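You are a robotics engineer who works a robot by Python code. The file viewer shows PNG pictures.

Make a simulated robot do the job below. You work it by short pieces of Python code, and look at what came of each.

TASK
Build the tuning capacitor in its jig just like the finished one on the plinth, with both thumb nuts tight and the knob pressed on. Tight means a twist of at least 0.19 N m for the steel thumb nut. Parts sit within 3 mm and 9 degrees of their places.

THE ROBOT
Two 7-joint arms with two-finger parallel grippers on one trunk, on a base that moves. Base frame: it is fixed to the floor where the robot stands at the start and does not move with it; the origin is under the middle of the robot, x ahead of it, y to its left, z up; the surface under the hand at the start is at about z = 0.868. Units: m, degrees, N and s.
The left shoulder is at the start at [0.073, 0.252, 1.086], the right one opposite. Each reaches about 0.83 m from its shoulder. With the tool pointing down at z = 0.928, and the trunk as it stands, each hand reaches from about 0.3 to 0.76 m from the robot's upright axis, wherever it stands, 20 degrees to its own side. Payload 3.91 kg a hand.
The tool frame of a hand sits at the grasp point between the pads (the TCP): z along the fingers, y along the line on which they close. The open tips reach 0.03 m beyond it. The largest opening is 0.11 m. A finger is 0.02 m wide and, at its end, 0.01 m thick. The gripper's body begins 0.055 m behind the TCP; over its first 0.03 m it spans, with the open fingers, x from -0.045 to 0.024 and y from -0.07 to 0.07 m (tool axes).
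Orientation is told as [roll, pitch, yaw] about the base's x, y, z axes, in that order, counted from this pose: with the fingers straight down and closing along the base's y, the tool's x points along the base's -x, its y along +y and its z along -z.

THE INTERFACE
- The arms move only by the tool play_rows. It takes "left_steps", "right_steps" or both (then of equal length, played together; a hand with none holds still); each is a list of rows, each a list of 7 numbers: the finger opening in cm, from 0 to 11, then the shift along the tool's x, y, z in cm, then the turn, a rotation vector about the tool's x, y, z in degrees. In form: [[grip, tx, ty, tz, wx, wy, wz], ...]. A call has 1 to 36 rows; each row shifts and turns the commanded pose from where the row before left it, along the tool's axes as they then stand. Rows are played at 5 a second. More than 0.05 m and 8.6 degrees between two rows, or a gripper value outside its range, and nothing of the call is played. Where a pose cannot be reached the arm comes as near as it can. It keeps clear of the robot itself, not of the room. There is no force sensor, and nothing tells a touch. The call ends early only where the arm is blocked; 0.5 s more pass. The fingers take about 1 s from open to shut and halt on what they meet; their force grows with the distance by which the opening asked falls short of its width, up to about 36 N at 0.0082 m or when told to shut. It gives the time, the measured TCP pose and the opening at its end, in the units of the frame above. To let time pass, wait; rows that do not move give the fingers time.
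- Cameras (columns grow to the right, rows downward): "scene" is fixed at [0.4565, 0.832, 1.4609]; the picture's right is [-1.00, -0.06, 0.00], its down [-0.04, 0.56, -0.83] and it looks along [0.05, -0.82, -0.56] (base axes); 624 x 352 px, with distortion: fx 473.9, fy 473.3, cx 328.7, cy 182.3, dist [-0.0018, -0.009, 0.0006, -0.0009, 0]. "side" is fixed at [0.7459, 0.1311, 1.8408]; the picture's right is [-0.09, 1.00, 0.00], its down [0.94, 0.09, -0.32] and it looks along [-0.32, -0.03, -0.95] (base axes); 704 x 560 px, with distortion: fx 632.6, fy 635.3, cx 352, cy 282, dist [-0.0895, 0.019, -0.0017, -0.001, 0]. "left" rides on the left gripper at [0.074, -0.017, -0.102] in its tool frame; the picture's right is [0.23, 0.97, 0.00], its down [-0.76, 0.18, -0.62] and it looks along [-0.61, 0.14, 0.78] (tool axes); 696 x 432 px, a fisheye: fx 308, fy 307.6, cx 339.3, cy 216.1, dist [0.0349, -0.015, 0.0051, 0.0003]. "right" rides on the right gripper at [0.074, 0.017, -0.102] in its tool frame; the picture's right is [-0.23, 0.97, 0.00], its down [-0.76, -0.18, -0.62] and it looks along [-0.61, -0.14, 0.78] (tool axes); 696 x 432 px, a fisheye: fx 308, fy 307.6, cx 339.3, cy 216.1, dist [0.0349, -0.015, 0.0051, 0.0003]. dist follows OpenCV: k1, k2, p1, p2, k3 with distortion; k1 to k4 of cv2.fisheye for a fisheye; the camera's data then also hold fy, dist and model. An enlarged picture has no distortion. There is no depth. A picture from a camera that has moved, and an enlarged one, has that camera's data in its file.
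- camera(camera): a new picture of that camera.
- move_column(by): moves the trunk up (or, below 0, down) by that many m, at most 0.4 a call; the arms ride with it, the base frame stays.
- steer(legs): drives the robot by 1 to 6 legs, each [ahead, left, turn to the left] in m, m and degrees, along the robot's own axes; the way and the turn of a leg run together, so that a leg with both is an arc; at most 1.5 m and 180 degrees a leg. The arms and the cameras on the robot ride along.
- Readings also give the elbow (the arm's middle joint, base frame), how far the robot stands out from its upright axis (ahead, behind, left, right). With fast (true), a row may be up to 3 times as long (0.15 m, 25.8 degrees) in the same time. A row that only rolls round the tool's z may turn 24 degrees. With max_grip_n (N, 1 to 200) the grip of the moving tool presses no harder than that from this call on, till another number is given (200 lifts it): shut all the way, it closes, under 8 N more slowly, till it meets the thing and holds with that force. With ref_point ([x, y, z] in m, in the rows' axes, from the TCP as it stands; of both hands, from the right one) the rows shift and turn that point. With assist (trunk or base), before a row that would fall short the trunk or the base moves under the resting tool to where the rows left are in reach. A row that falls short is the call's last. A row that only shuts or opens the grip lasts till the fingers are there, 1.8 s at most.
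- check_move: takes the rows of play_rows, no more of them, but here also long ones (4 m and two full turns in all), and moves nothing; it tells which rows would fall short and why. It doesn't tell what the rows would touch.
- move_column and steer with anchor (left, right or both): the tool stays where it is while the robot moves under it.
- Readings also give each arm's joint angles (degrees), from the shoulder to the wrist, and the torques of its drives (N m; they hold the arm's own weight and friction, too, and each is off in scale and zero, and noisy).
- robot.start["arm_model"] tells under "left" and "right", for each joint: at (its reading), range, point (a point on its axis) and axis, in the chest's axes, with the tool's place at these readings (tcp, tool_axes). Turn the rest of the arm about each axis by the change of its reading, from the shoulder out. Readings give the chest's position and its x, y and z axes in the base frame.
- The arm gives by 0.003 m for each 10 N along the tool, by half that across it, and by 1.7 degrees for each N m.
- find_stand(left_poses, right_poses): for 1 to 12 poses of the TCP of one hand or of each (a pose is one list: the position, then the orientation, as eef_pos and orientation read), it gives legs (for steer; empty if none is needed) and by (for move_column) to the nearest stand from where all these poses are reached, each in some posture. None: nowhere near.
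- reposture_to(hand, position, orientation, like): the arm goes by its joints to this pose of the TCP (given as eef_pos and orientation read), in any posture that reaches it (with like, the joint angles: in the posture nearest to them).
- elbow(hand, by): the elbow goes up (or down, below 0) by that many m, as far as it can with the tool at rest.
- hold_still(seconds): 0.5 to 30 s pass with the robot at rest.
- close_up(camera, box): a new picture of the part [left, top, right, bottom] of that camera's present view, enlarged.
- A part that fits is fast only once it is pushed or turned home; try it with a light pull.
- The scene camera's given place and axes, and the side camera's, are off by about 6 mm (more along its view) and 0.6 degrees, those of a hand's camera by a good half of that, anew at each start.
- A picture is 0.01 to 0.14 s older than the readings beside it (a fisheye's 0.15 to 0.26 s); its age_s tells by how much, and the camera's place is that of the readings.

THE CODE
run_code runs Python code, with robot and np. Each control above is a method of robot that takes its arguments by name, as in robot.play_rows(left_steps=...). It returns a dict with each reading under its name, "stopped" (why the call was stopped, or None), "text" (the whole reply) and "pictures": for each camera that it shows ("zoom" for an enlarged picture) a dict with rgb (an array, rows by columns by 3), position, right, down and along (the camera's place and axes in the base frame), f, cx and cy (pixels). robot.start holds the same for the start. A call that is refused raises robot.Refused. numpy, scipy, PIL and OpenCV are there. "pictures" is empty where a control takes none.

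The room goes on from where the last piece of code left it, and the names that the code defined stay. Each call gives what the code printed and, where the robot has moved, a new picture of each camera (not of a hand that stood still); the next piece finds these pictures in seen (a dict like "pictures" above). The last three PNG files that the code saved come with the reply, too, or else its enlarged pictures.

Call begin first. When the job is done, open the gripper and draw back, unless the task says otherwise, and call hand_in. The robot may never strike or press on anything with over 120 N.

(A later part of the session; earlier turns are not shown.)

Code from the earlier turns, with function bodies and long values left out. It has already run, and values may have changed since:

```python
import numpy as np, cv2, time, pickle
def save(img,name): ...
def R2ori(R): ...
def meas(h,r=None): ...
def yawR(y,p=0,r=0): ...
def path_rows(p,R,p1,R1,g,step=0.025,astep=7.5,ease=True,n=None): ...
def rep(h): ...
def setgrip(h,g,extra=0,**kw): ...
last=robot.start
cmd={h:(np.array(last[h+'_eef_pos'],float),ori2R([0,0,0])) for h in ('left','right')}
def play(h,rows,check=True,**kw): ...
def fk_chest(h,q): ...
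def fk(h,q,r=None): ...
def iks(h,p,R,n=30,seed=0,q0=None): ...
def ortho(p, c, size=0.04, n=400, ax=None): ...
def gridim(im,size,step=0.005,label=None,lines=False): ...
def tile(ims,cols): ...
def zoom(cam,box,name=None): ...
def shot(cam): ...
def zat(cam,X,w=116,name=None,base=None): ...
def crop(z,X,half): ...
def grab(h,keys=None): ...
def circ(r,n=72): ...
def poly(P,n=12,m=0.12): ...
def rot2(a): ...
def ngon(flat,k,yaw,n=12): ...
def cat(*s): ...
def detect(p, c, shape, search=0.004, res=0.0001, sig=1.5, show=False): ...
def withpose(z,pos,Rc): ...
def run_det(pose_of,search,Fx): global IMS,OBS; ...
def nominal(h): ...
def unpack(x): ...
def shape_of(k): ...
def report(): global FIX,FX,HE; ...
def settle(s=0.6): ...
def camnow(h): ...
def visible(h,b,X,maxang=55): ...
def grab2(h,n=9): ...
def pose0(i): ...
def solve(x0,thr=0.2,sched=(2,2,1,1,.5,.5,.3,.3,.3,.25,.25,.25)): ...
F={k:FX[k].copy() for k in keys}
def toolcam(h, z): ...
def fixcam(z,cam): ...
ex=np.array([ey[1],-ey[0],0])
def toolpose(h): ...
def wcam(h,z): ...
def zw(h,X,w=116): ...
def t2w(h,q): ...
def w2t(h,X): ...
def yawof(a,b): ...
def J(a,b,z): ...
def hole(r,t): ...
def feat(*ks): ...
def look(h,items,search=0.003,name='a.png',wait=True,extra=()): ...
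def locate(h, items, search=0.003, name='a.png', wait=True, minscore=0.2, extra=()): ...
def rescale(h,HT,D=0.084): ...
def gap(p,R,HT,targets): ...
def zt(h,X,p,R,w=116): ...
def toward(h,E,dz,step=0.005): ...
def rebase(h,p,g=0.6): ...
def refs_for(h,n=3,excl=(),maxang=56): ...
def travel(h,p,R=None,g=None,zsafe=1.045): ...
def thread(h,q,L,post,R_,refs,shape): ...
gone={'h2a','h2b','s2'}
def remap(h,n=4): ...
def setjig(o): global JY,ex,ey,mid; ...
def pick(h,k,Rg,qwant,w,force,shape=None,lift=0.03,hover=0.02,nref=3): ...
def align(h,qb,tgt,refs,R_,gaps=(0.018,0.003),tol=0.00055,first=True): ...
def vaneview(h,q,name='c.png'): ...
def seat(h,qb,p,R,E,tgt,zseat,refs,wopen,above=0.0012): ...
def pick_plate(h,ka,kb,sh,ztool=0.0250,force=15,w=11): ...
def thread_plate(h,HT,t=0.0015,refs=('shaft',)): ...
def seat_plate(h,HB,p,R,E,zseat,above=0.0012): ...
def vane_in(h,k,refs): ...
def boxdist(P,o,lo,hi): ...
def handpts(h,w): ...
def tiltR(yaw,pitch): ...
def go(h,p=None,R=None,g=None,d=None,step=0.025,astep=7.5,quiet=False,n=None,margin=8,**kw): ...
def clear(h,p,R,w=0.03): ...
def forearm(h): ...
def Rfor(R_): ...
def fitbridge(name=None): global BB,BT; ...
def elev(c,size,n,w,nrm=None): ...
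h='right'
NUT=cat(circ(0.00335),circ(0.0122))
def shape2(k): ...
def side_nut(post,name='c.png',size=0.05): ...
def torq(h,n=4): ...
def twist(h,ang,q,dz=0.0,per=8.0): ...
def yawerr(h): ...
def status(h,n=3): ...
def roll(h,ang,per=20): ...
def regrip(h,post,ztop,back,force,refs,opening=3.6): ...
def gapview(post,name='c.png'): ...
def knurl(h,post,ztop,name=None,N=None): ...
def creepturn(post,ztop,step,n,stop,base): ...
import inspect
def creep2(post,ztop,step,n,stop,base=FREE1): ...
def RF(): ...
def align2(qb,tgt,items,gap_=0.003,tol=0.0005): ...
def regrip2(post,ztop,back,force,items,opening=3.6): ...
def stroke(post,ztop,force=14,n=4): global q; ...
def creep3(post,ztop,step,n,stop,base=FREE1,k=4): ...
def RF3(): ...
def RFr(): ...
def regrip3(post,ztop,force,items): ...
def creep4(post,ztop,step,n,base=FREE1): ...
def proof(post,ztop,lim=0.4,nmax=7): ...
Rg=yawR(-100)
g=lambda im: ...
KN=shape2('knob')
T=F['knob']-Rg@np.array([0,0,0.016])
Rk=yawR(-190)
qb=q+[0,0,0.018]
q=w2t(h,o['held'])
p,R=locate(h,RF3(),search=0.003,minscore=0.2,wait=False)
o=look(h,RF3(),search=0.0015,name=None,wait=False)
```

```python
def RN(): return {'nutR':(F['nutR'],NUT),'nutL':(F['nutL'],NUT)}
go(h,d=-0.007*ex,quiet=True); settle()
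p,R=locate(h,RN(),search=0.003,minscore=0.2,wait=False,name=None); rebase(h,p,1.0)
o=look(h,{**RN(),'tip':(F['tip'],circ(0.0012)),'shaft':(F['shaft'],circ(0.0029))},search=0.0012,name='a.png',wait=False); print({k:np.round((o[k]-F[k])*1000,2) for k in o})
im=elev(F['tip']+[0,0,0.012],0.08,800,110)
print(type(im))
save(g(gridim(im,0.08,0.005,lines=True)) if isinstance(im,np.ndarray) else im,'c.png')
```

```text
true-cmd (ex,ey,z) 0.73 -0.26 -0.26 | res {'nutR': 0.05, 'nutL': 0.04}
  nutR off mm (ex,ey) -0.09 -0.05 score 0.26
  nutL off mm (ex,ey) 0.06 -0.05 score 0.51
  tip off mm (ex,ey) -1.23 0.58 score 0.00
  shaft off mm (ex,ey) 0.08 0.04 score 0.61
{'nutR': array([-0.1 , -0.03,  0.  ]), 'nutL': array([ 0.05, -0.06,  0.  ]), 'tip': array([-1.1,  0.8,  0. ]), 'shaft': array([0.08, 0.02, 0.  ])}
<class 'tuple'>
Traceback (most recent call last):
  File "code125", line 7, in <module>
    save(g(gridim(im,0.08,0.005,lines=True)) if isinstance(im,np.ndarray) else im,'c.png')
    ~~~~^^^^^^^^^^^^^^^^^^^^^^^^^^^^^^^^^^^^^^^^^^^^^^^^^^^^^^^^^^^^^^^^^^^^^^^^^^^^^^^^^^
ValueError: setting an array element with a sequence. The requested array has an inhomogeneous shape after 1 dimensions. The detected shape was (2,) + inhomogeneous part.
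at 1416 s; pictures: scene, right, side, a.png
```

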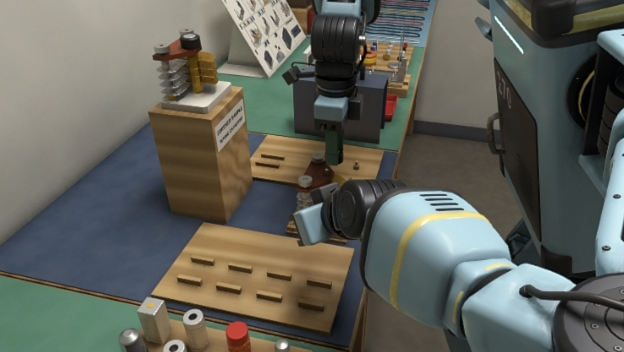

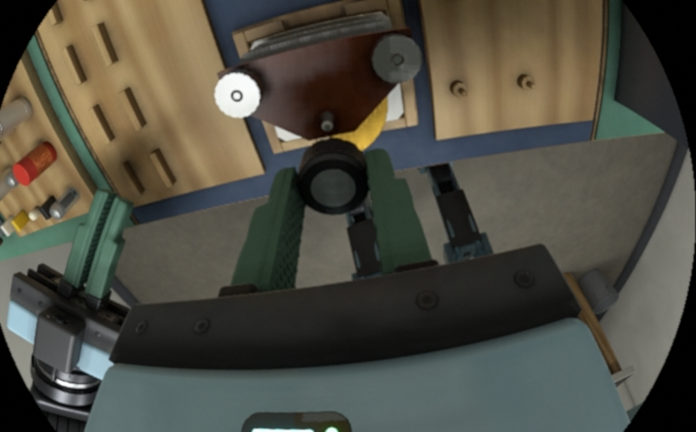

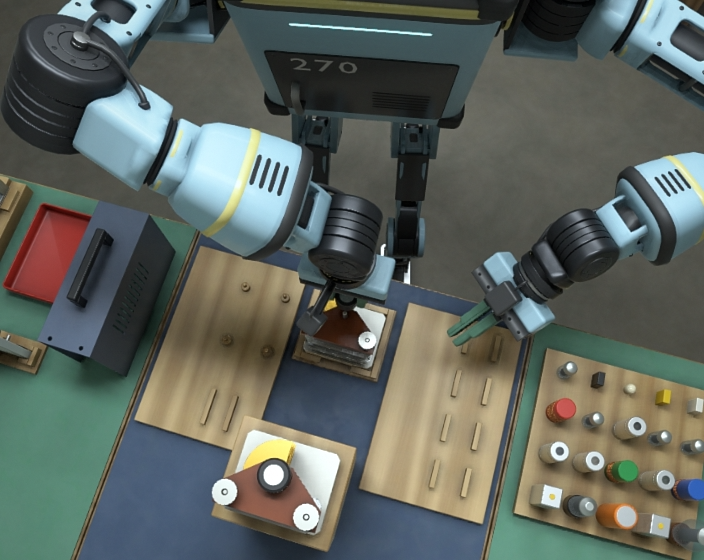

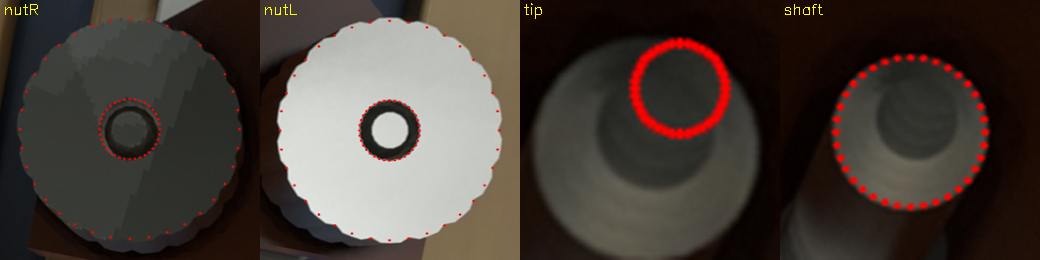

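```python
tgt=np.r_[o['shaft'][:2],0.9768]; qb=q+[0,0,0.018]
p,R,E=align2(qb,tgt,RN,gap_=0.0035,tol=0.0004)
def kview(name='c.png',dz=0.005,size=0.06):
    r_=elev(tgt+[0,0,dz],size,900,80); im=[x for x in r_ if isinstance(x,np.ndarray) and x.ndim==3][0]
    im=np.ascontiguousarray(g(im)); 
    for k in range(-30,31,2):
        for m in range(-30,31,2):
            u=int(450+k*0.001/size*900); v=int(450+m*0.001/size*900)
            cv2.circle(im,(u,v),1,(255,0,0) if k==0 or m==0 else (0,255,255),-1)
    save(im,name); return im
kview(); status(h,3)
```

```text
true-cmd (ex,ey,z) -0.01 -0.12 -0.11 | res {'nutR': 0.06, 'nutL': 0.06}
  target-part (ex,ey,z): [array([ 14.02,   0.5 , -21.63])]
  true-cmd (ex,ey,z) -1.13 0.40 0.19 | res {'nutR': 0.02, 'nutL': 0.05}
  target-part (ex,ey,z): [array([ 2.53, -0.46, -3.8 ])]
  true-cmd (ex,ey,z) -1.15 -0.19 -0.42 | res {'nutR': 0.05, 'nutL': 0.06}
  target-part (ex,ey,z): [array([ 1.03,  0.4 , -2.89])]
  true-cmd (ex,ey,z) -0.83 -0.13 -0.19 | res {'nutR': 0.04, 'nutL': 0.07}
  target-part (ex,ey,z): [array([ 0.09,  0.11, -2.82])]
yaw 170 j7 90  tq7 -0.057 tq1 18.25 tq3 7.58  yawerr 0.10  err [-0.   0.5 -1.1] w 0.032
at 1422 s; pictures: scene, right, side, a.png, c.png
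```

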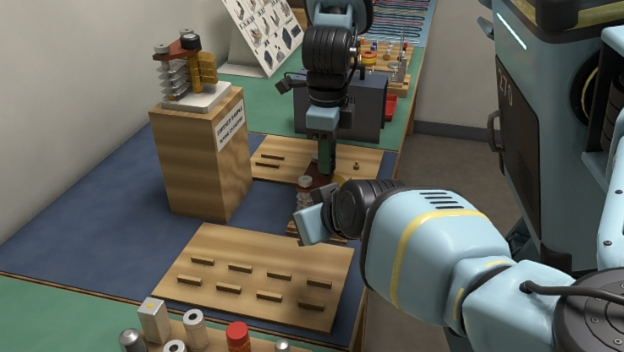

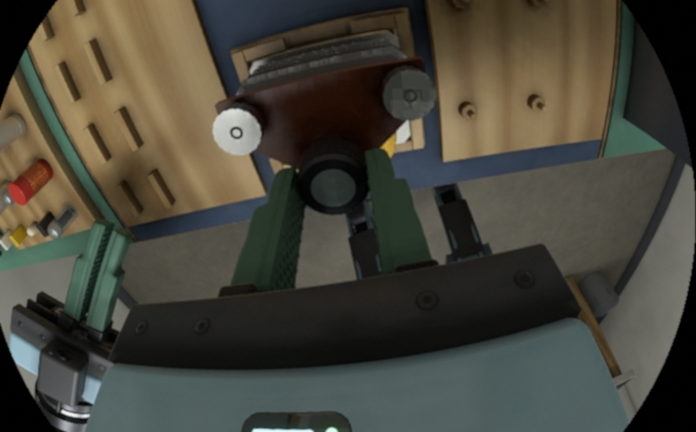

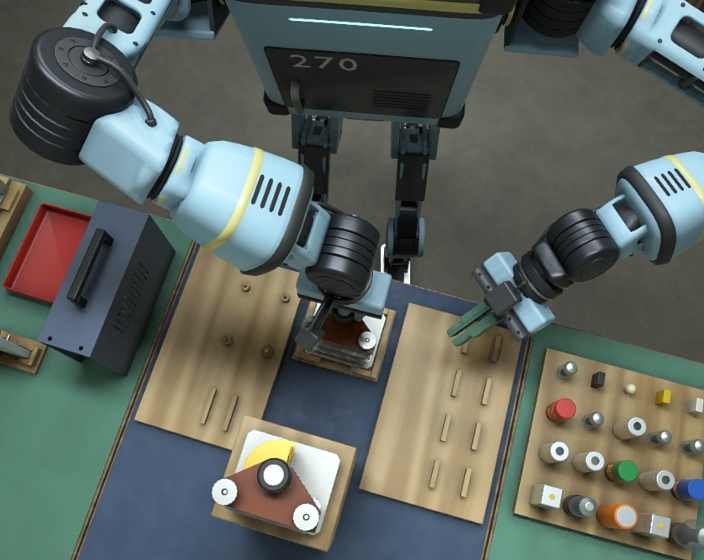

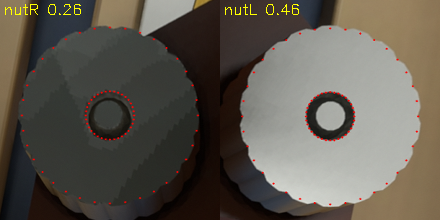

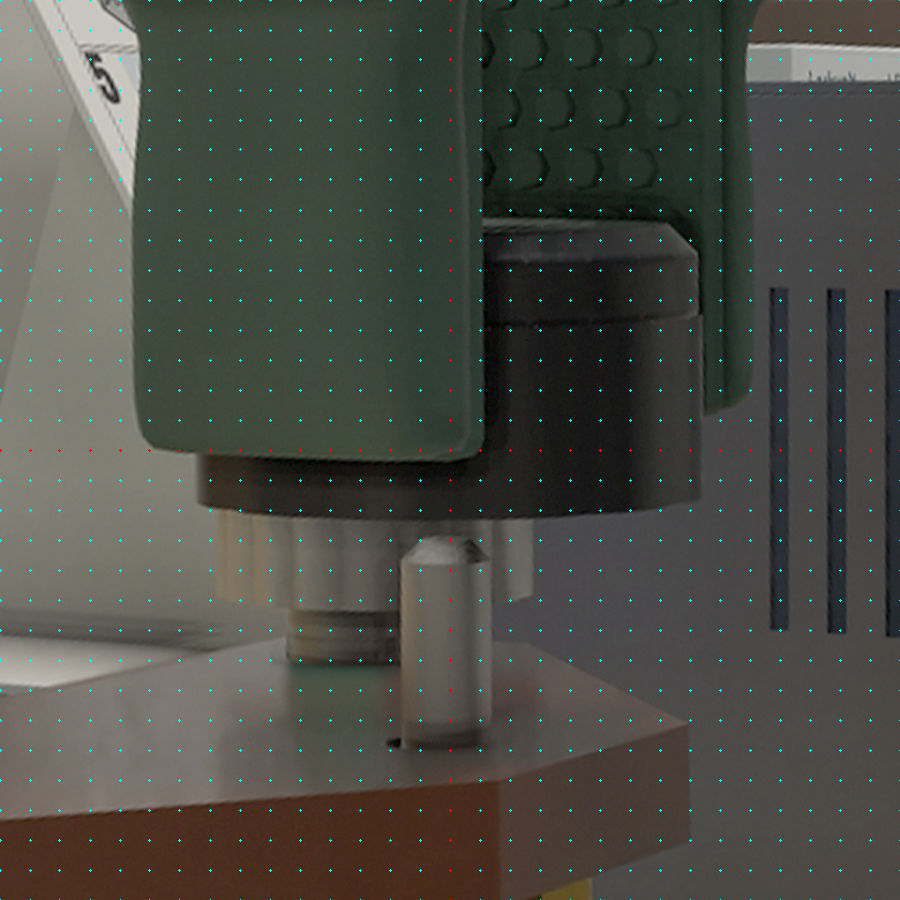

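```python
t0=torq(h,4); print(t0)
def kstat():
    p,R=locate(h,RN(),search=0.003,minscore=0.18,name=None)
    o=look(h,{'held':(t2w(h,q),KN)},search=0.003,name='b.png',wait=False); qq=w2t(h,o['held'])
    E=gap(p,R,[qb],[tgt]); t=torq(h,3); print('   depth %.2f dq'%(E[0][2]*1000),np.round((qq-q)*1000,2),'dtq',np.round(t-t0,2)); return E[0][2],t-t0
for dz in [-0.005,-0.003,-0.003,-0.002,-0.002]:
    go(h,d=(0,0,dz),step=0.0015,quiet=True)
    d,dt=kstat()
    if dt[0]<-2.0: print('contact'); break
kview();
```

```text
[18.2     1.805   7.6225 -3.1225  0.2425  0.0025 -0.0075]
  true-cmd (ex,ey,z) -0.06 0.19 -0.26 | res {'nutR': 0.06, 'nutL': 0.08}
  held off mm (ex,ey) 0.00 0.00 score 0.64
  target-part (ex,ey,z): [array([-0.68, -0.22,  2.24])]
   depth 2.24 dq [ 0. -0. -0.] dtq [ 0.25  0.18  0.04 -0.01 -0.03  0.    0.02]
  true-cmd (ex,ey,z) -0.96 -0.13 0.66 | res {'nutR': 0.05, 'nutL': 0.08}
  held off mm (ex,ey) 0.00 0.00 score 0.64
  target-part (ex,ey,z): [array([0.22, 0.11, 4.33])]
   depth 4.33 dq [ 0. -0. -0.] dtq [-0.15 -0.01  0.31  0.11 -0.06  0.01  0.04]
  true-cmd (ex,ey,z) -0.32 0.02 0.38 | res {'nutR': 0.03, 'nutL': 0.03}
  held off mm (ex,ey) 0.00 0.00 score 0.64
  target-part (ex,ey,z): [array([-0.36, -0.04,  7.61])]
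   depth 7.61 dq [ 0. -0. -0.] dtq [ 0.87  0.84 -0.2  -0.76 -0.37  0.03 -0.01]
  true-cmd (ex,ey,z) -0.40 -0.05 0.31 | res {'nutR': 0.02, 'nutL': 0.03}
  held off mm (ex,ey) 0.00 0.00 score 0.65
  target-part (ex,ey,z): [array([-0.34,  0.03,  9.68])]
   depth 9.68 dq [ 0. -0. -0.] dtq [ 0.18  0.12 -0.08  0.11 -0.07  0.03  0.01]
  true-cmd (ex,ey,z) -0.55 -0.27 0.51 | res {'nutR': 0.02, 'nutL': 0.05}
  held off mm (ex,ey) 0.00 0.00 score 0.65
  target-part (ex,ey,z): [array([-0.19,  0.25, 11.47])]
   depth 11.47 dq [ 0. -0. -0.] dtq [ 0.43 -0.11 -0.21  0.15 -0.08  0.07 -0.02]
at 1439 s; pictures: scene, right, side, b.png, c.png
```

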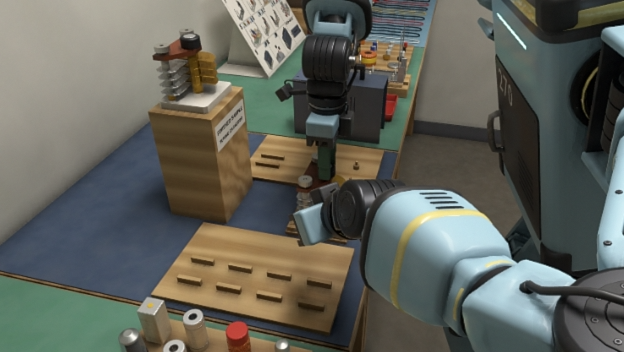

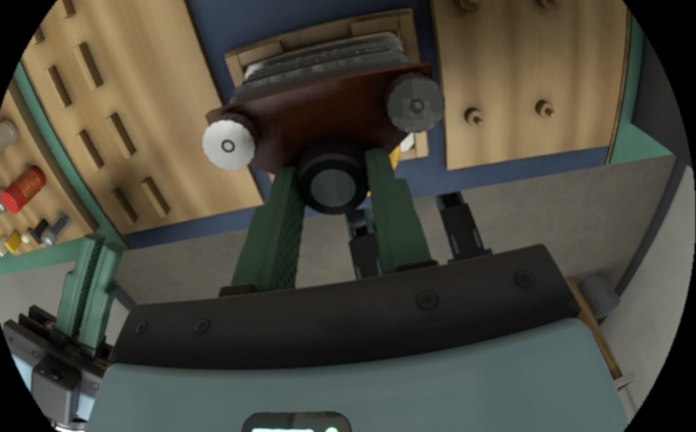

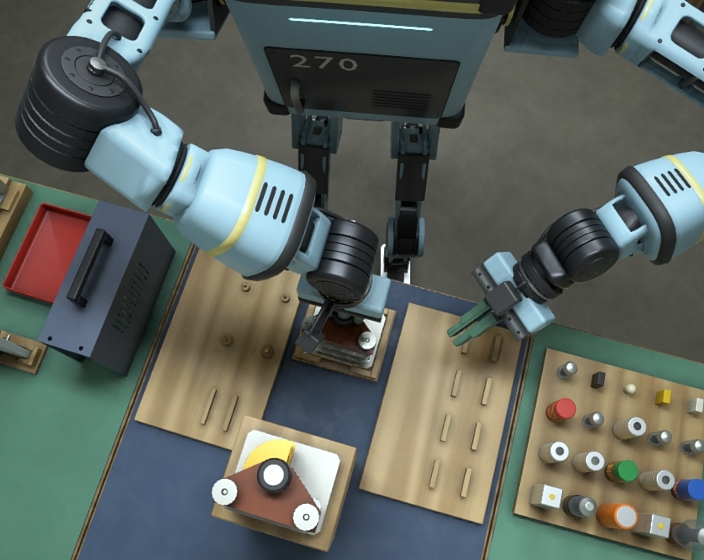

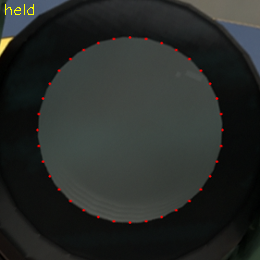

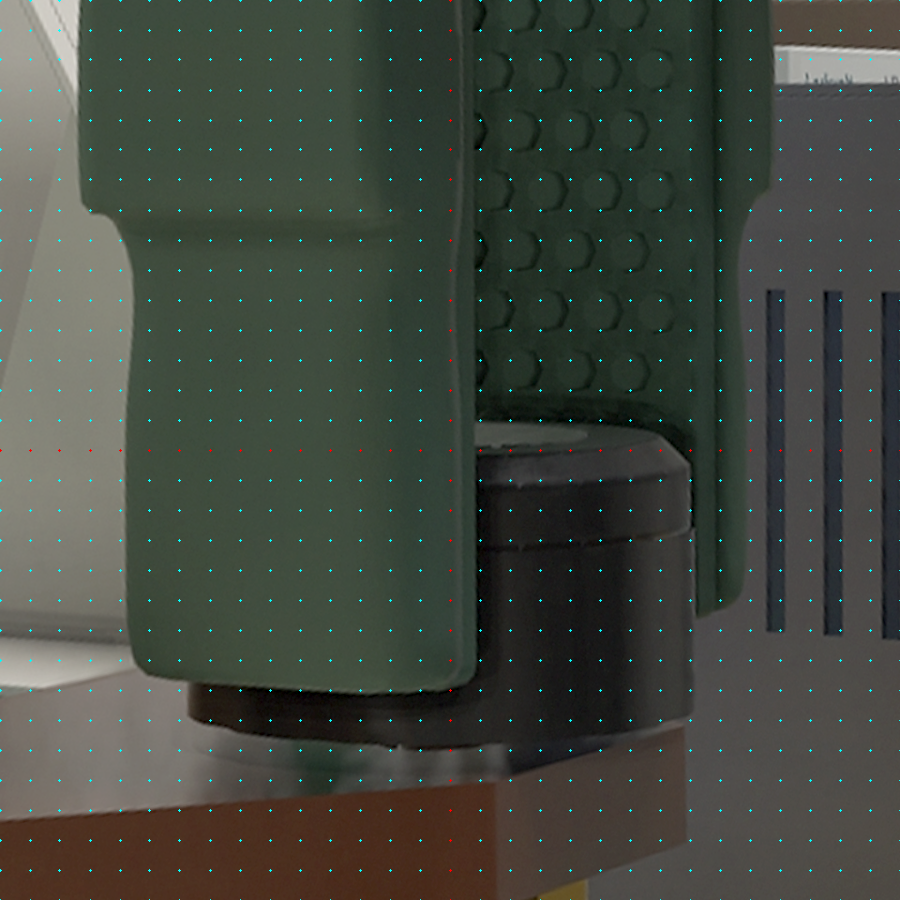

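```python
setgrip(h,0,max_grip_n=36)
for i in range(8):
    go(h,d=(0,0,-0.0012),step=0.0006,quiet=True); print('first dtq1 %.2f'%(last['right_joint torques'][0]-t0[0]), last['stopped'])
    d,dt=kstat()
    if dt[0]<-8.0: print('20 N'); break
kview();
```

```text
right width 0.0323
first dtq1 -1.34 None
  true-cmd (ex,ey,z) -1.01 -0.25 1.58 | res {'nutR': 0.02, 'nutL': 0.07}
  held off mm (ex,ey) -0.02 0.01 score 0.65
  target-part (ex,ey,z): [array([ 0.15, -0.07, 11.6 ])]
   depth 11.60 dq [-0.02 -0.01  0.  ] dtq [-1.46 -0.46 -1.77  0.67 -0.11  0.17  0.  ]
first dtq1 -2.99 None
  true-cmd (ex,ey,z) -1.01 -0.17 2.63 | res {'nutR': 0.05, 'nutL': 0.09}
  held off mm (ex,ey) -0.05 -0.00 score 0.65
  target-part (ex,ey,z): [array([ 0.15, -0.09, 11.75])]
   depth 11.75 dq [-0.05  0.   -0.  ] dtq [-2.38 -1.14 -1.76  0.71 -0.09 -0.2  -0.03]
first dtq1 -4.25 None
  true-cmd (ex,ey,z) -1.03 -0.13 3.62 | res {'nutR': 0.1, 'nutL': 0.11}
  held off mm (ex,ey) -0.09 -0.00 score 0.66
  target-part (ex,ey,z): [array([ 0.17, -0.13, 11.97])]
   depth 11.97 dq [-0.09  0.   -0.  ] dtq [-3.36 -1.34 -1.99  1.01 -0.13 -0.22 -0.06]
first dtq1 -4.41 None
  true-cmd (ex,ey,z) -1.08 -0.05 4.50 | res {'nutR': 0.09, 'nutL': 0.13}
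  held off mm (ex,ey) -0.14 0.00 score 0.65
  target-part (ex,ey,z): [array([ 0.16, -0.21, 12.28])]
   depth 12.28 dq [-0.14 -0.   -0.  ] dtq [-3.84 -1.8  -3.04  1.02 -0.22 -0.27 -0.11]
first dtq1 -5.15 None
  true-cmd (ex,ey,z) -0.17 -1.08 3.66 | res {}
  held off mm (ex,ey) -0.18 -0.00 score 0.66
  target-part (ex,ey,z): [array([-0.81,  0.88, 14.32])]
   depth 14.32 dq [-0.18  0.   -0.  ] dtq [-5.28 -2.39 -3.33  1.52 -0.08 -0.3  -0.15]
first dtq1 -7.76 None
  true-cmd (ex,ey,z) -0.18 -1.02 4.39 | res {}
  held off mm (ex,ey) -0.21 -0.01 score 0.66
  target-part (ex,ey,z): [array([-0.86,  0.88, 14.79])]
   depth 14.79 dq [-0.21  0.01 -0.  ] dtq [-6.41 -2.91 -4.21  1.34 -0.27 -0.5  -0.17]
first dtq1 -7.55 None
  true-cmd (ex,ey,z) -0.18 -1.02 5.05 | res {}
  held off mm (ex,ey) -0.30 0.01 score 0.66
  target-part (ex,ey,z): [array([-0.86,  0.83, 15.33])]
   depth 15.33 dq [-0.3  -0.02 -0.  ] dtq [-7.82 -3.62 -4.79  2.09 -0.04 -0.43 -0.14]
first dtq1 -8.24 None
  true-cmd (ex,ey,z) -0.12 -1.01 5.77 | res {}
  held off mm (ex,ey) -0.34 0.02 score 0.66
  target-part (ex,ey,z): [array([-0.91,  0.81, 15.81])]
   depth 15.81 dq [-0.34 -0.02 -0.  ] dtq [-8.22 -3.36 -5.17  1.57 -0.28 -0.58 -0.19]
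20 N
at 1461 s; pictures: scene, side, b.png, c.png
```

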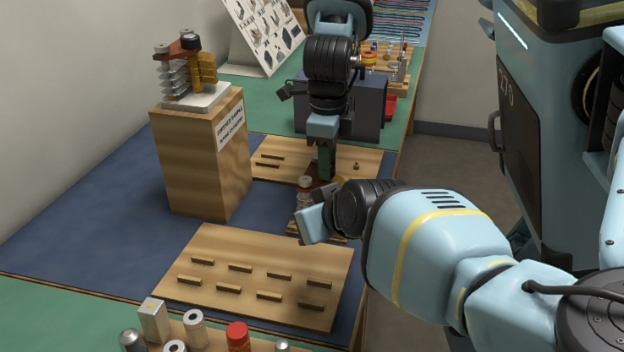

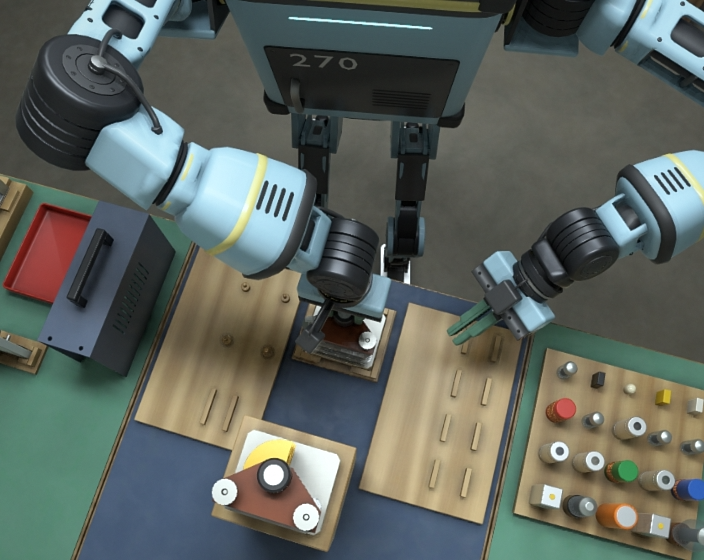

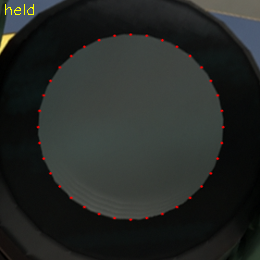

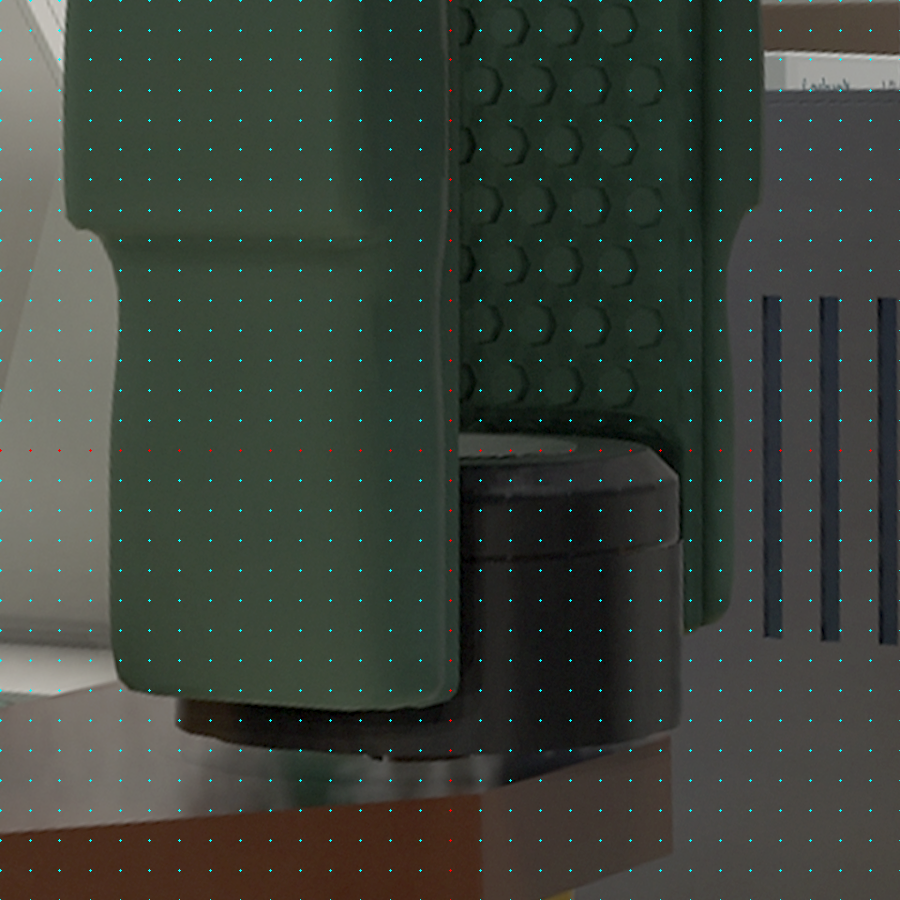

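```python
def kcrop():
    r_=elev(tgt+[0,0,-0.005],0.06,900,80); im=[x for x in r_ if isinstance(x,np.ndarray) and x.ndim==3][0]
    return np.ascontiguousarray(g(im))
ims=[kcrop()]
for dz in [0.004,0.003,0.002,0.0015,0.0015]:
    go(h,d=(0,0,dz),step=0.001,quiet=True); t=torq(h,3); print('meas z %.4f dtq'%meas(h)[0][2],np.round(t-t0,2)); ims.append(kcrop())
    if t[0]-t0[0]>1.5: break
save(tile([cv2.resize(i[250:800,100:750],(520,440)) for i in ims],3),'c.png')
```

```text
meas z 0.9987 dtq [-4.85 -1.42 -3.18  0.86 -0.2  -0.36 -0.12]
meas z 0.9987 dtq [-2.25 -0.82 -1.6   0.57 -0.15 -0.16 -0.05]
meas z 0.9988 dtq [-0.89 -0.62 -0.93  0.64 -0.02  0.1  -0.05]
meas z 0.9988 dtq [ 0.12 -0.25  0.25  0.09 -0.1   0.04 -0.14]
meas z 0.9988 dtq [ 1.55  0.68  1.02 -0.28 -0.16 -0.03 -0.12]
at 1472 s; pictures: scene, side, c.png
```

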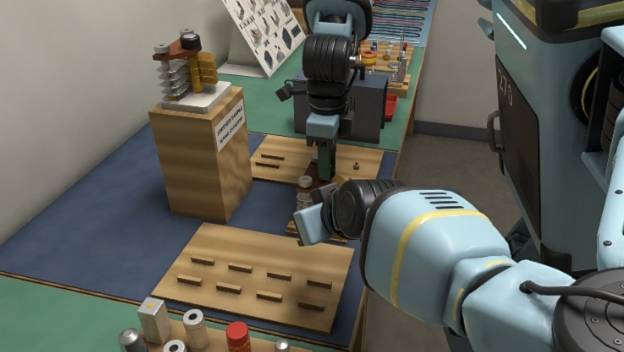

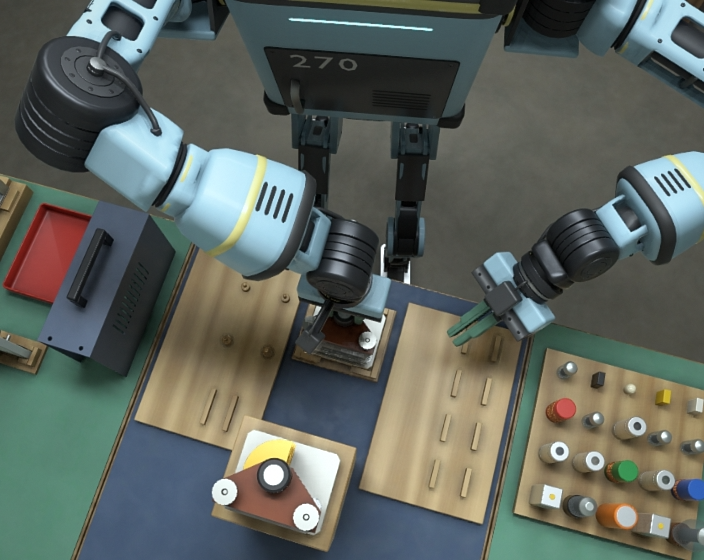

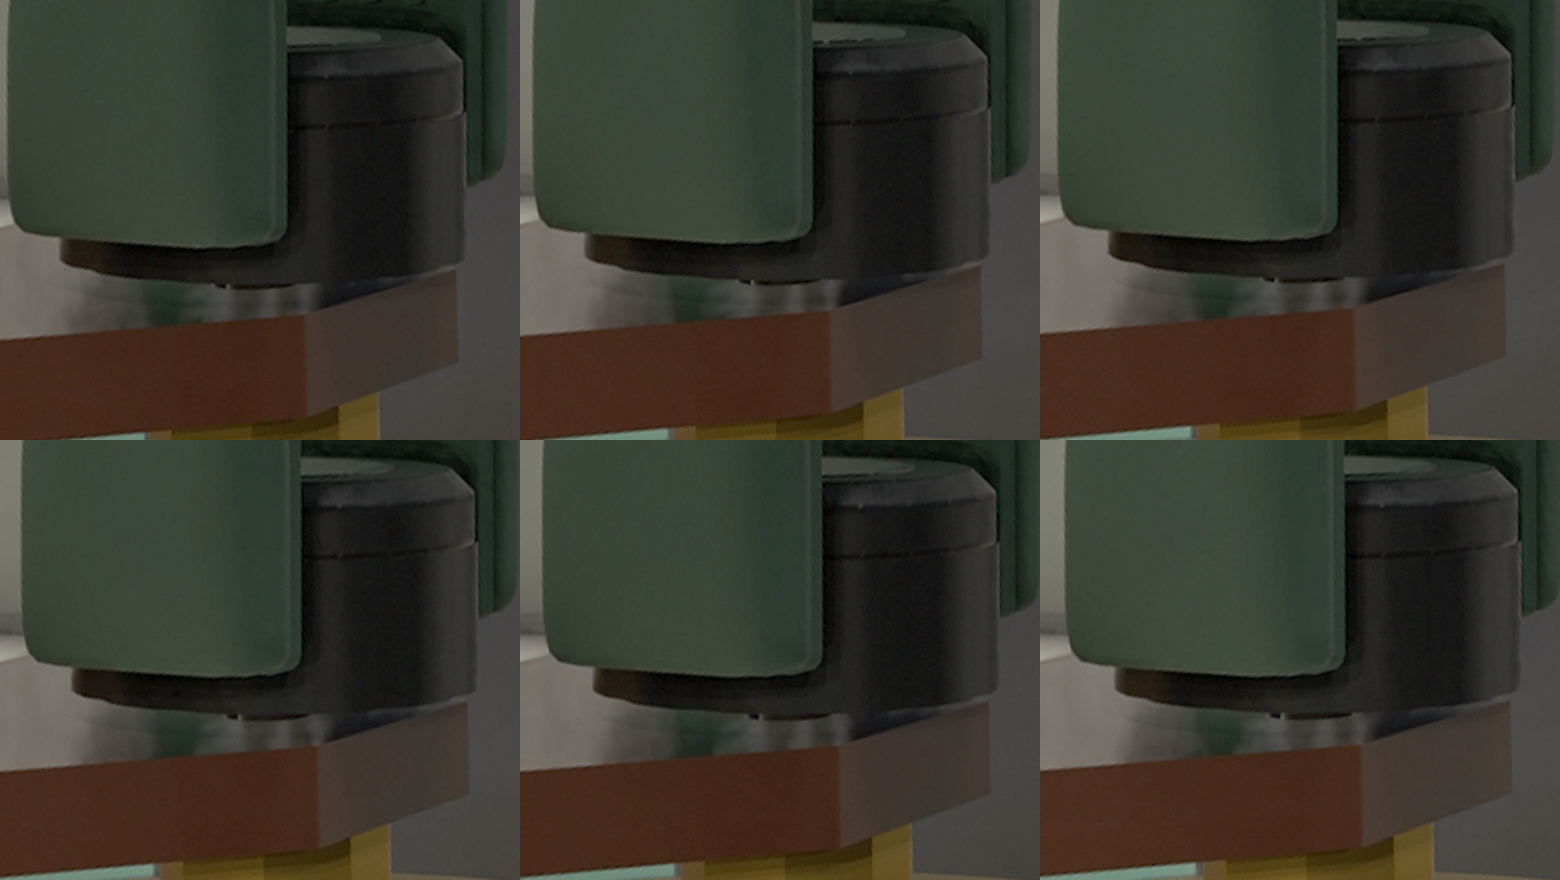

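```python
go(h,d=(0,0,-0.0015),step=0.001,quiet=True)
setgrip(h,4.4,max_grip_n=200)
go(h,d=(0,0,0.045),step=0.01); settle()
kview('c.png',dz=-0.003)
p,R=locate(h,RN(),search=0.005,minscore=0.18,name='a.png'); rebase(h,p,1.0)
S=seen['side']
def ray(cam,u,v):
    K=np.array([[cam['f'],0,cam['cx']],[0,cam.get('fy',cam['f']),cam['cy']],[0,0,1]]); x,y=cv2.undistortPoints(np.array([[[u,v]]],float),K,np.array(cam['dist'],float))[0,0]
    return np.array(cam['position']),x*np.array(cam['right'])+y*np.array(cam['down'])+np.array(cam['along'])
o_,d_=ray(S,274,475); SK=o_+d_*(1.2-o_[2])/d_[2]; print('sample knob',SK)
print(cmd['left'][0], R2ori(cmd['left'][1]))
```

```text
right width 0.0442
right pos [0.5006 0.0923 1.0446] ori [  0.    0.  169.9] err mm [ 1.  -2.6 -0.1] w 0.0442 t 1475.3
  true-cmd (ex,ey,z) 0.21 -1.60 0.12 | res {'nutR': 0.2, 'nutL': 0.16}
sample knob [0.7326 0.0533 1.2   ]
[0.51  0.27  0.995] [ -0. -50. -55.]
at 1477 s; pictures: scene, right, side, c.png, a.png
```

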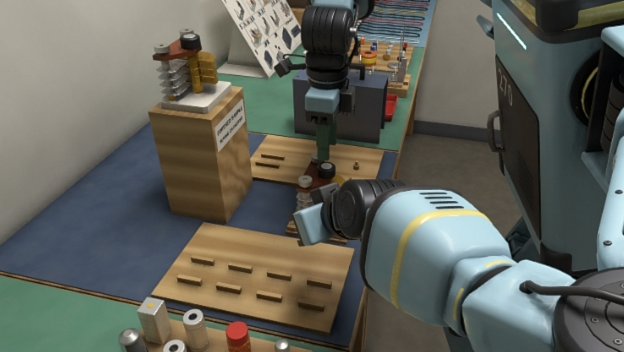

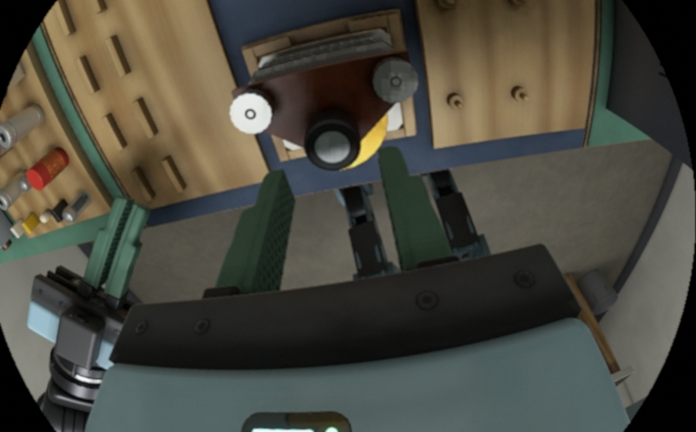

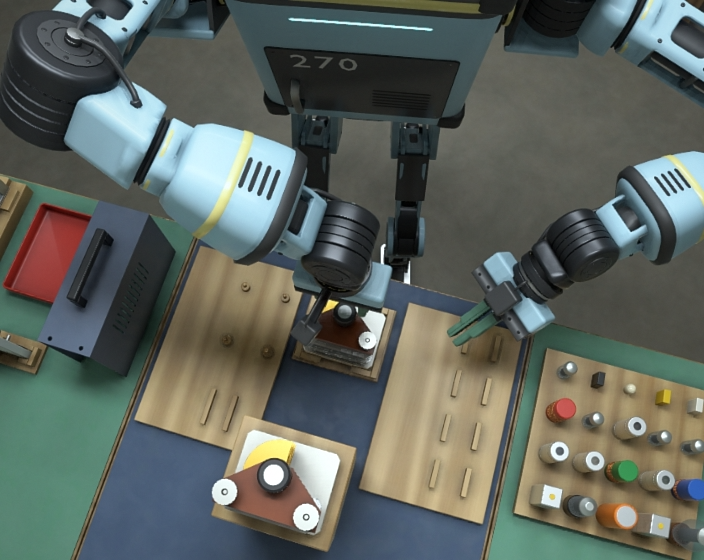

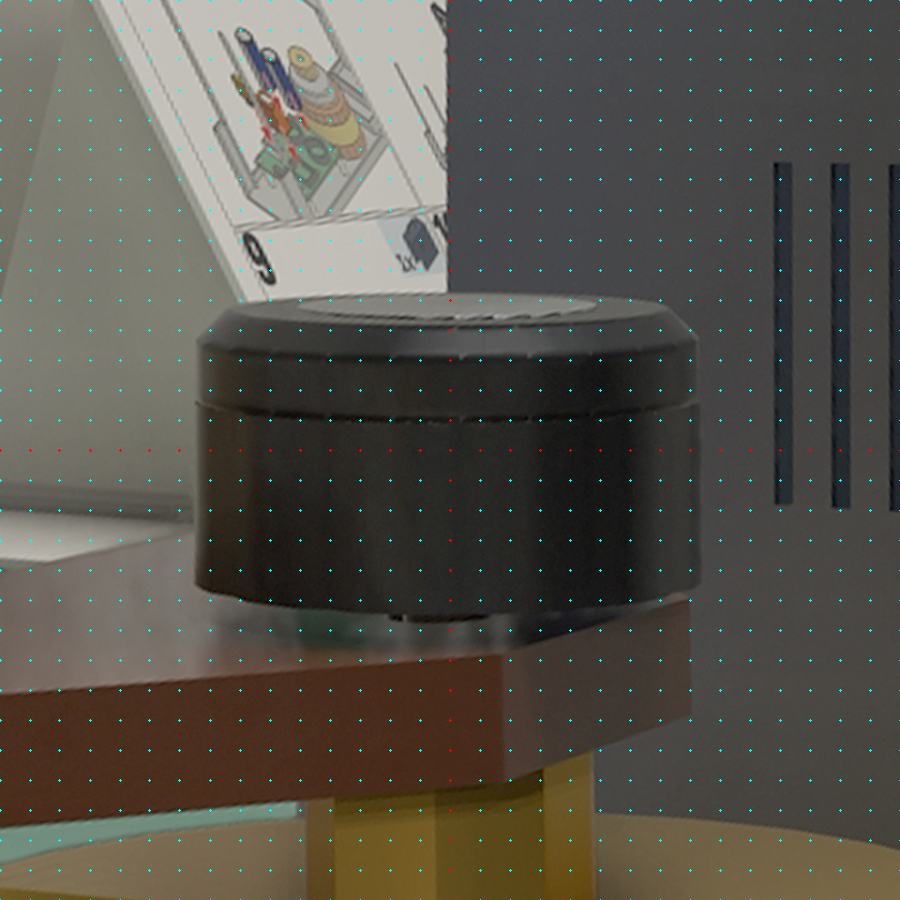

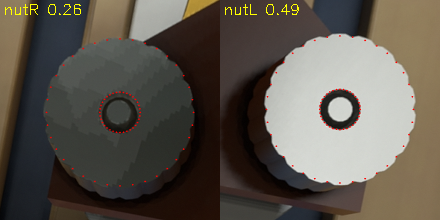

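```python
L0=cmd['left'][0].copy(); RL=cmd['left'][1].copy()
go('left',L0+[0,0,-0.039],step=0.015); settle()
def lev(c,name,size=0.07):
    r_=elev(np.array(c),size,980,90); im=[x for x in r_ if isinstance(x,np.ndarray) and x.ndim==3][0]
    im=np.ascontiguousarray(g(im)); save(im,name); return im
A=lev(np.r_[tgt[:2],0.967],'a.png')
go('left',L0+[0,0,0.10],step=0.03,quiet=True)
go('left',(0.55,0.30,1.175),step=0.03,quiet=True)
go('left',(SK[0]+0.0104,SK[1]+0.176,1.172),step=0.03); settle()
B=lev(np.r_[SK[:2],1.184],'b.png')
```

```text
left pos [0.5097 0.271  0.9564] ori [  0.1 -49.9 -55. ] err mm [-0.3  1.   0.4] w 0.0049 t 1478.0
Traceback (most recent call last):
  File "code131", line 8, in <module>
    go('left',(0.55,0.30,1.175),step=0.03,quiet=True)
    ~~^^^^^^^^^^^^^^^^^^^^^^^^^^^^^^^^^^^^^^^^^^^^^^^
  File "code59", line 12, in go
    r=play(h,rows,**kw)
RuntimeError: check: left hand would fall short: row 4, 5 (row 4: joint 7 at its end (1 is at the shoulder); short by 0.024 m and 2.0 degrees; another posture of the arm reaches the last pose; with assist the robot looks for a place from which the rows are in reach)
at 1480 s; pictures: scene, left, side, a.png
```

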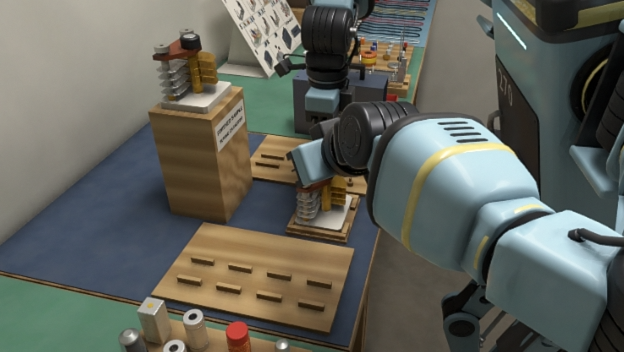

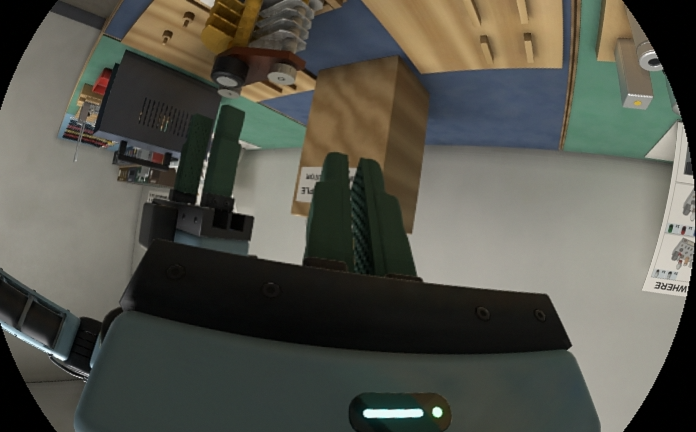

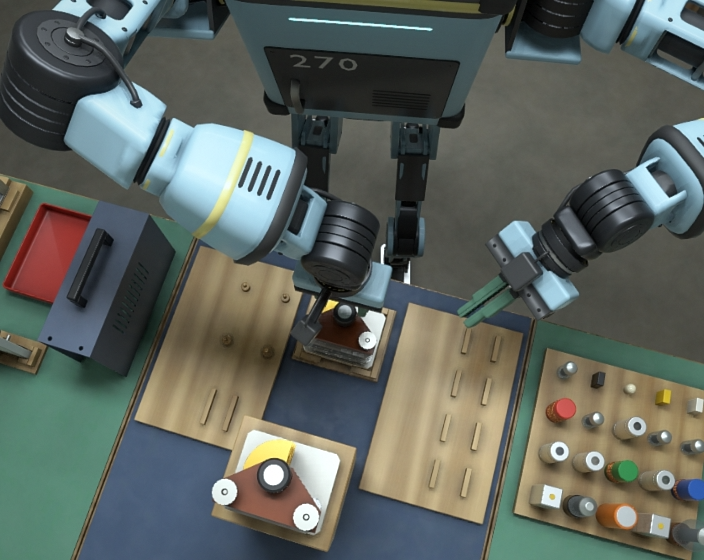

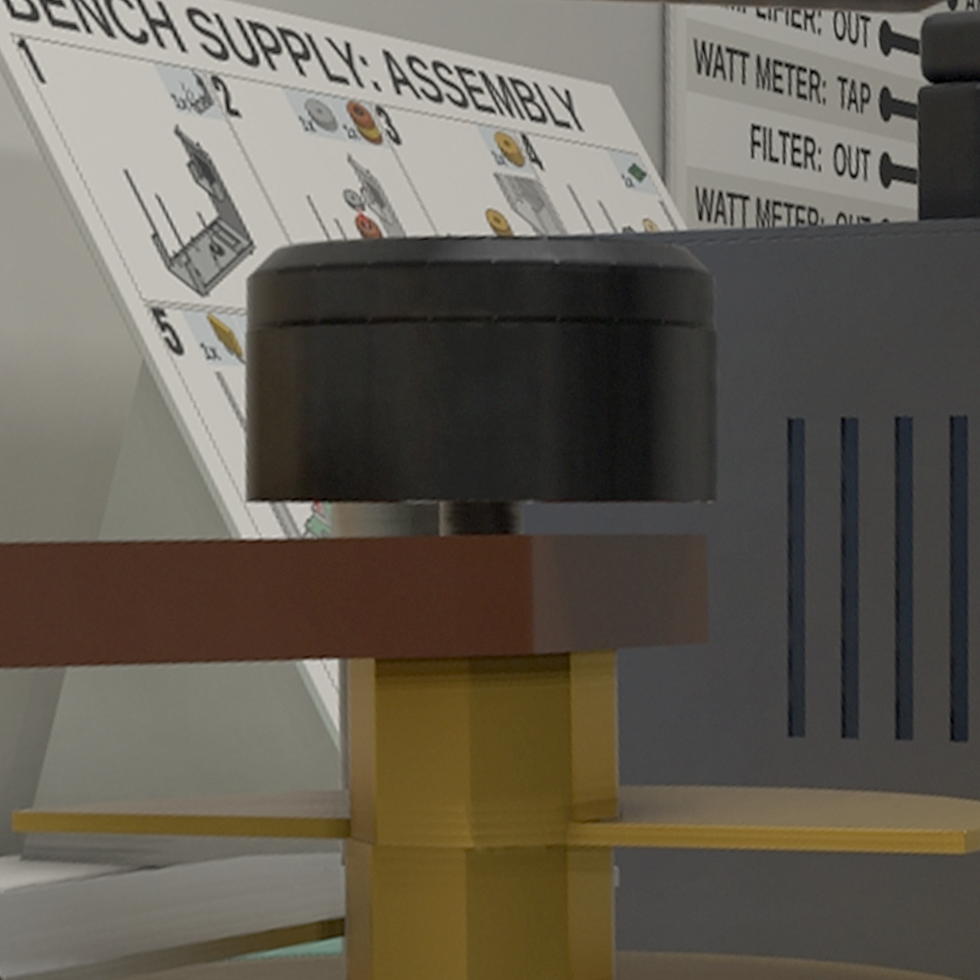

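```python
print(last['left_joint angles'],last['left_elbow'],cmd['left'][0])
camoff=np.array([0.074,-0.017,-0.102]); res=[]
for yaw in [-20,-35,-50,-65]:
  for pit in [-50,-40]:
    for az in [100,115,130]:
        Rt=tiltR(yaw,pit); cpos=np.r_[SK[:2]+0.27*np.array([np.cos(np.radians(az)),np.sin(np.radians(az))]),1.183]; pt=cpos-Rt@camoff
        rel=Rt.T@(np.r_[SK[:2],1.183]-cpos); rel/=np.linalg.norm(rel)
        u=np.degrees(np.arctan2(rel@[0.23,0.97,0],rel@[-0.61,0.14,0.78])); v=np.degrees(np.arctan2(rel@[-0.76,0.18,-0.62],rel@[-0.61,0.14,0.78]))
        if abs(u)<14 or abs(u)>50: continue
        rows=path_rows(cmd['left'][0],cmd['left'][1],pt,Rt,0.5,0.025,7.5)
        t=robot.check_move(left_steps=rows)['text']; print(yaw,pit,az,np.round(pt,3),'u %.0f v %.0f'%(u,v),t[:70])
```

```text
[108.1, 70.8, -95.1, 133.2, -100.3, 38.4, -167.9] [0.2552, 0.6465, 1.2303] [0.51  0.27  1.095]
-20 -50 130 [0.683 0.233 1.174] u -38 v -6 every row is in reach
-20 -40 130 [0.68  0.234 1.152] u -40 v 5 every row is in reach
-35 -50 115 [0.731 0.24  1.174] u -38 v -6 every row is in reach
-35 -50 130 [0.672 0.202 1.174] u -23 v -2 every row is in reach
-35 -40 115 [0.728 0.242 1.152] u -40 v 5 every row is in reach
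-35 -40 130 [0.669 0.204 1.152] u -25 v 8 every row is in reach
-50 -50 100 [0.78  0.234 1.174] u -38 v -6 left hand would fall short: row 6, 7, 8, 9, 10, 11, 12, 13, 14 (row 6:
-50 -50 115 [0.712 0.213 1.174] u -23 v -2 left hand would fall short: row 7, 8, 9, 10 (row 7: joint 7 at its end
-50 -40 100 [0.777 0.236 1.152] u -40 v 5 left hand would fall short: row 5, 6, 7, 8, 9, 10, 11, 12, 13, 14 (row
-50 -40 115 [0.71  0.215 1.152] u -25 v 8 left hand would fall short: row 6, 7, 8, 9, 10 (row 6: joint 7 at its 
-65 -50 100 [0.754 0.212 1.174] u -23 v -2 left hand would fall short: row 3, 4, 5, 6, 7, 8, 9, 10, 11, 12, 13 (r
-65 -40 100 [0.753 0.216 1.152] u -25 v 8 left hand would fall short: row 3, 4, 5, 6, 7, 8, 9, 10, 11, 12 (row 3
at 1480 s; pictures: scene, side
```

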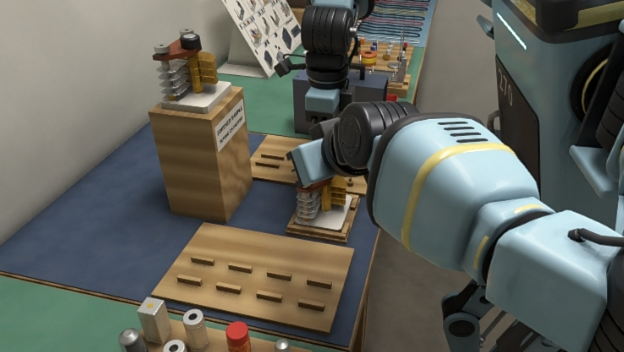

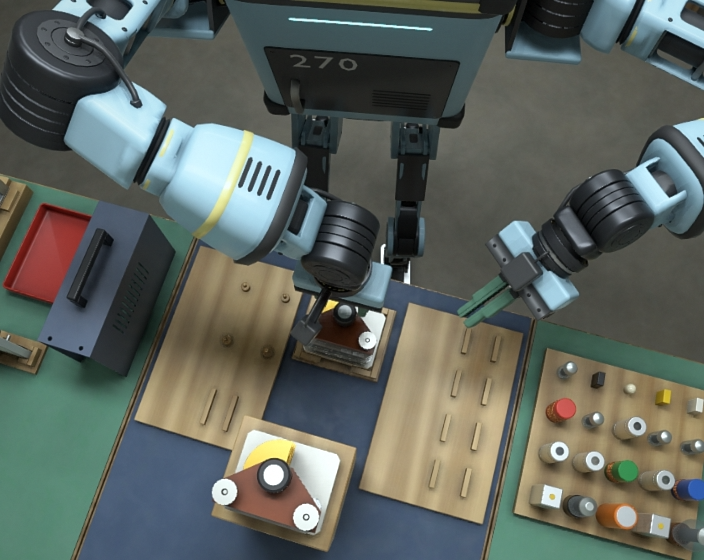

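```python
go('left',(0.672,0.212,1.174),tiltR(-35,-50),step=0.025); settle()
B=lev(np.r_[SK[:2],1.184],'b.png',size=0.08)
```

```text
left pos [0.673  0.2119 1.1753] ori [  0.  -49.8 -34.9] err mm [ 1.  -0.1  1.3] w 0.0049 t 1482.7
at 1483 s; pictures: scene, left, side, b.png
```

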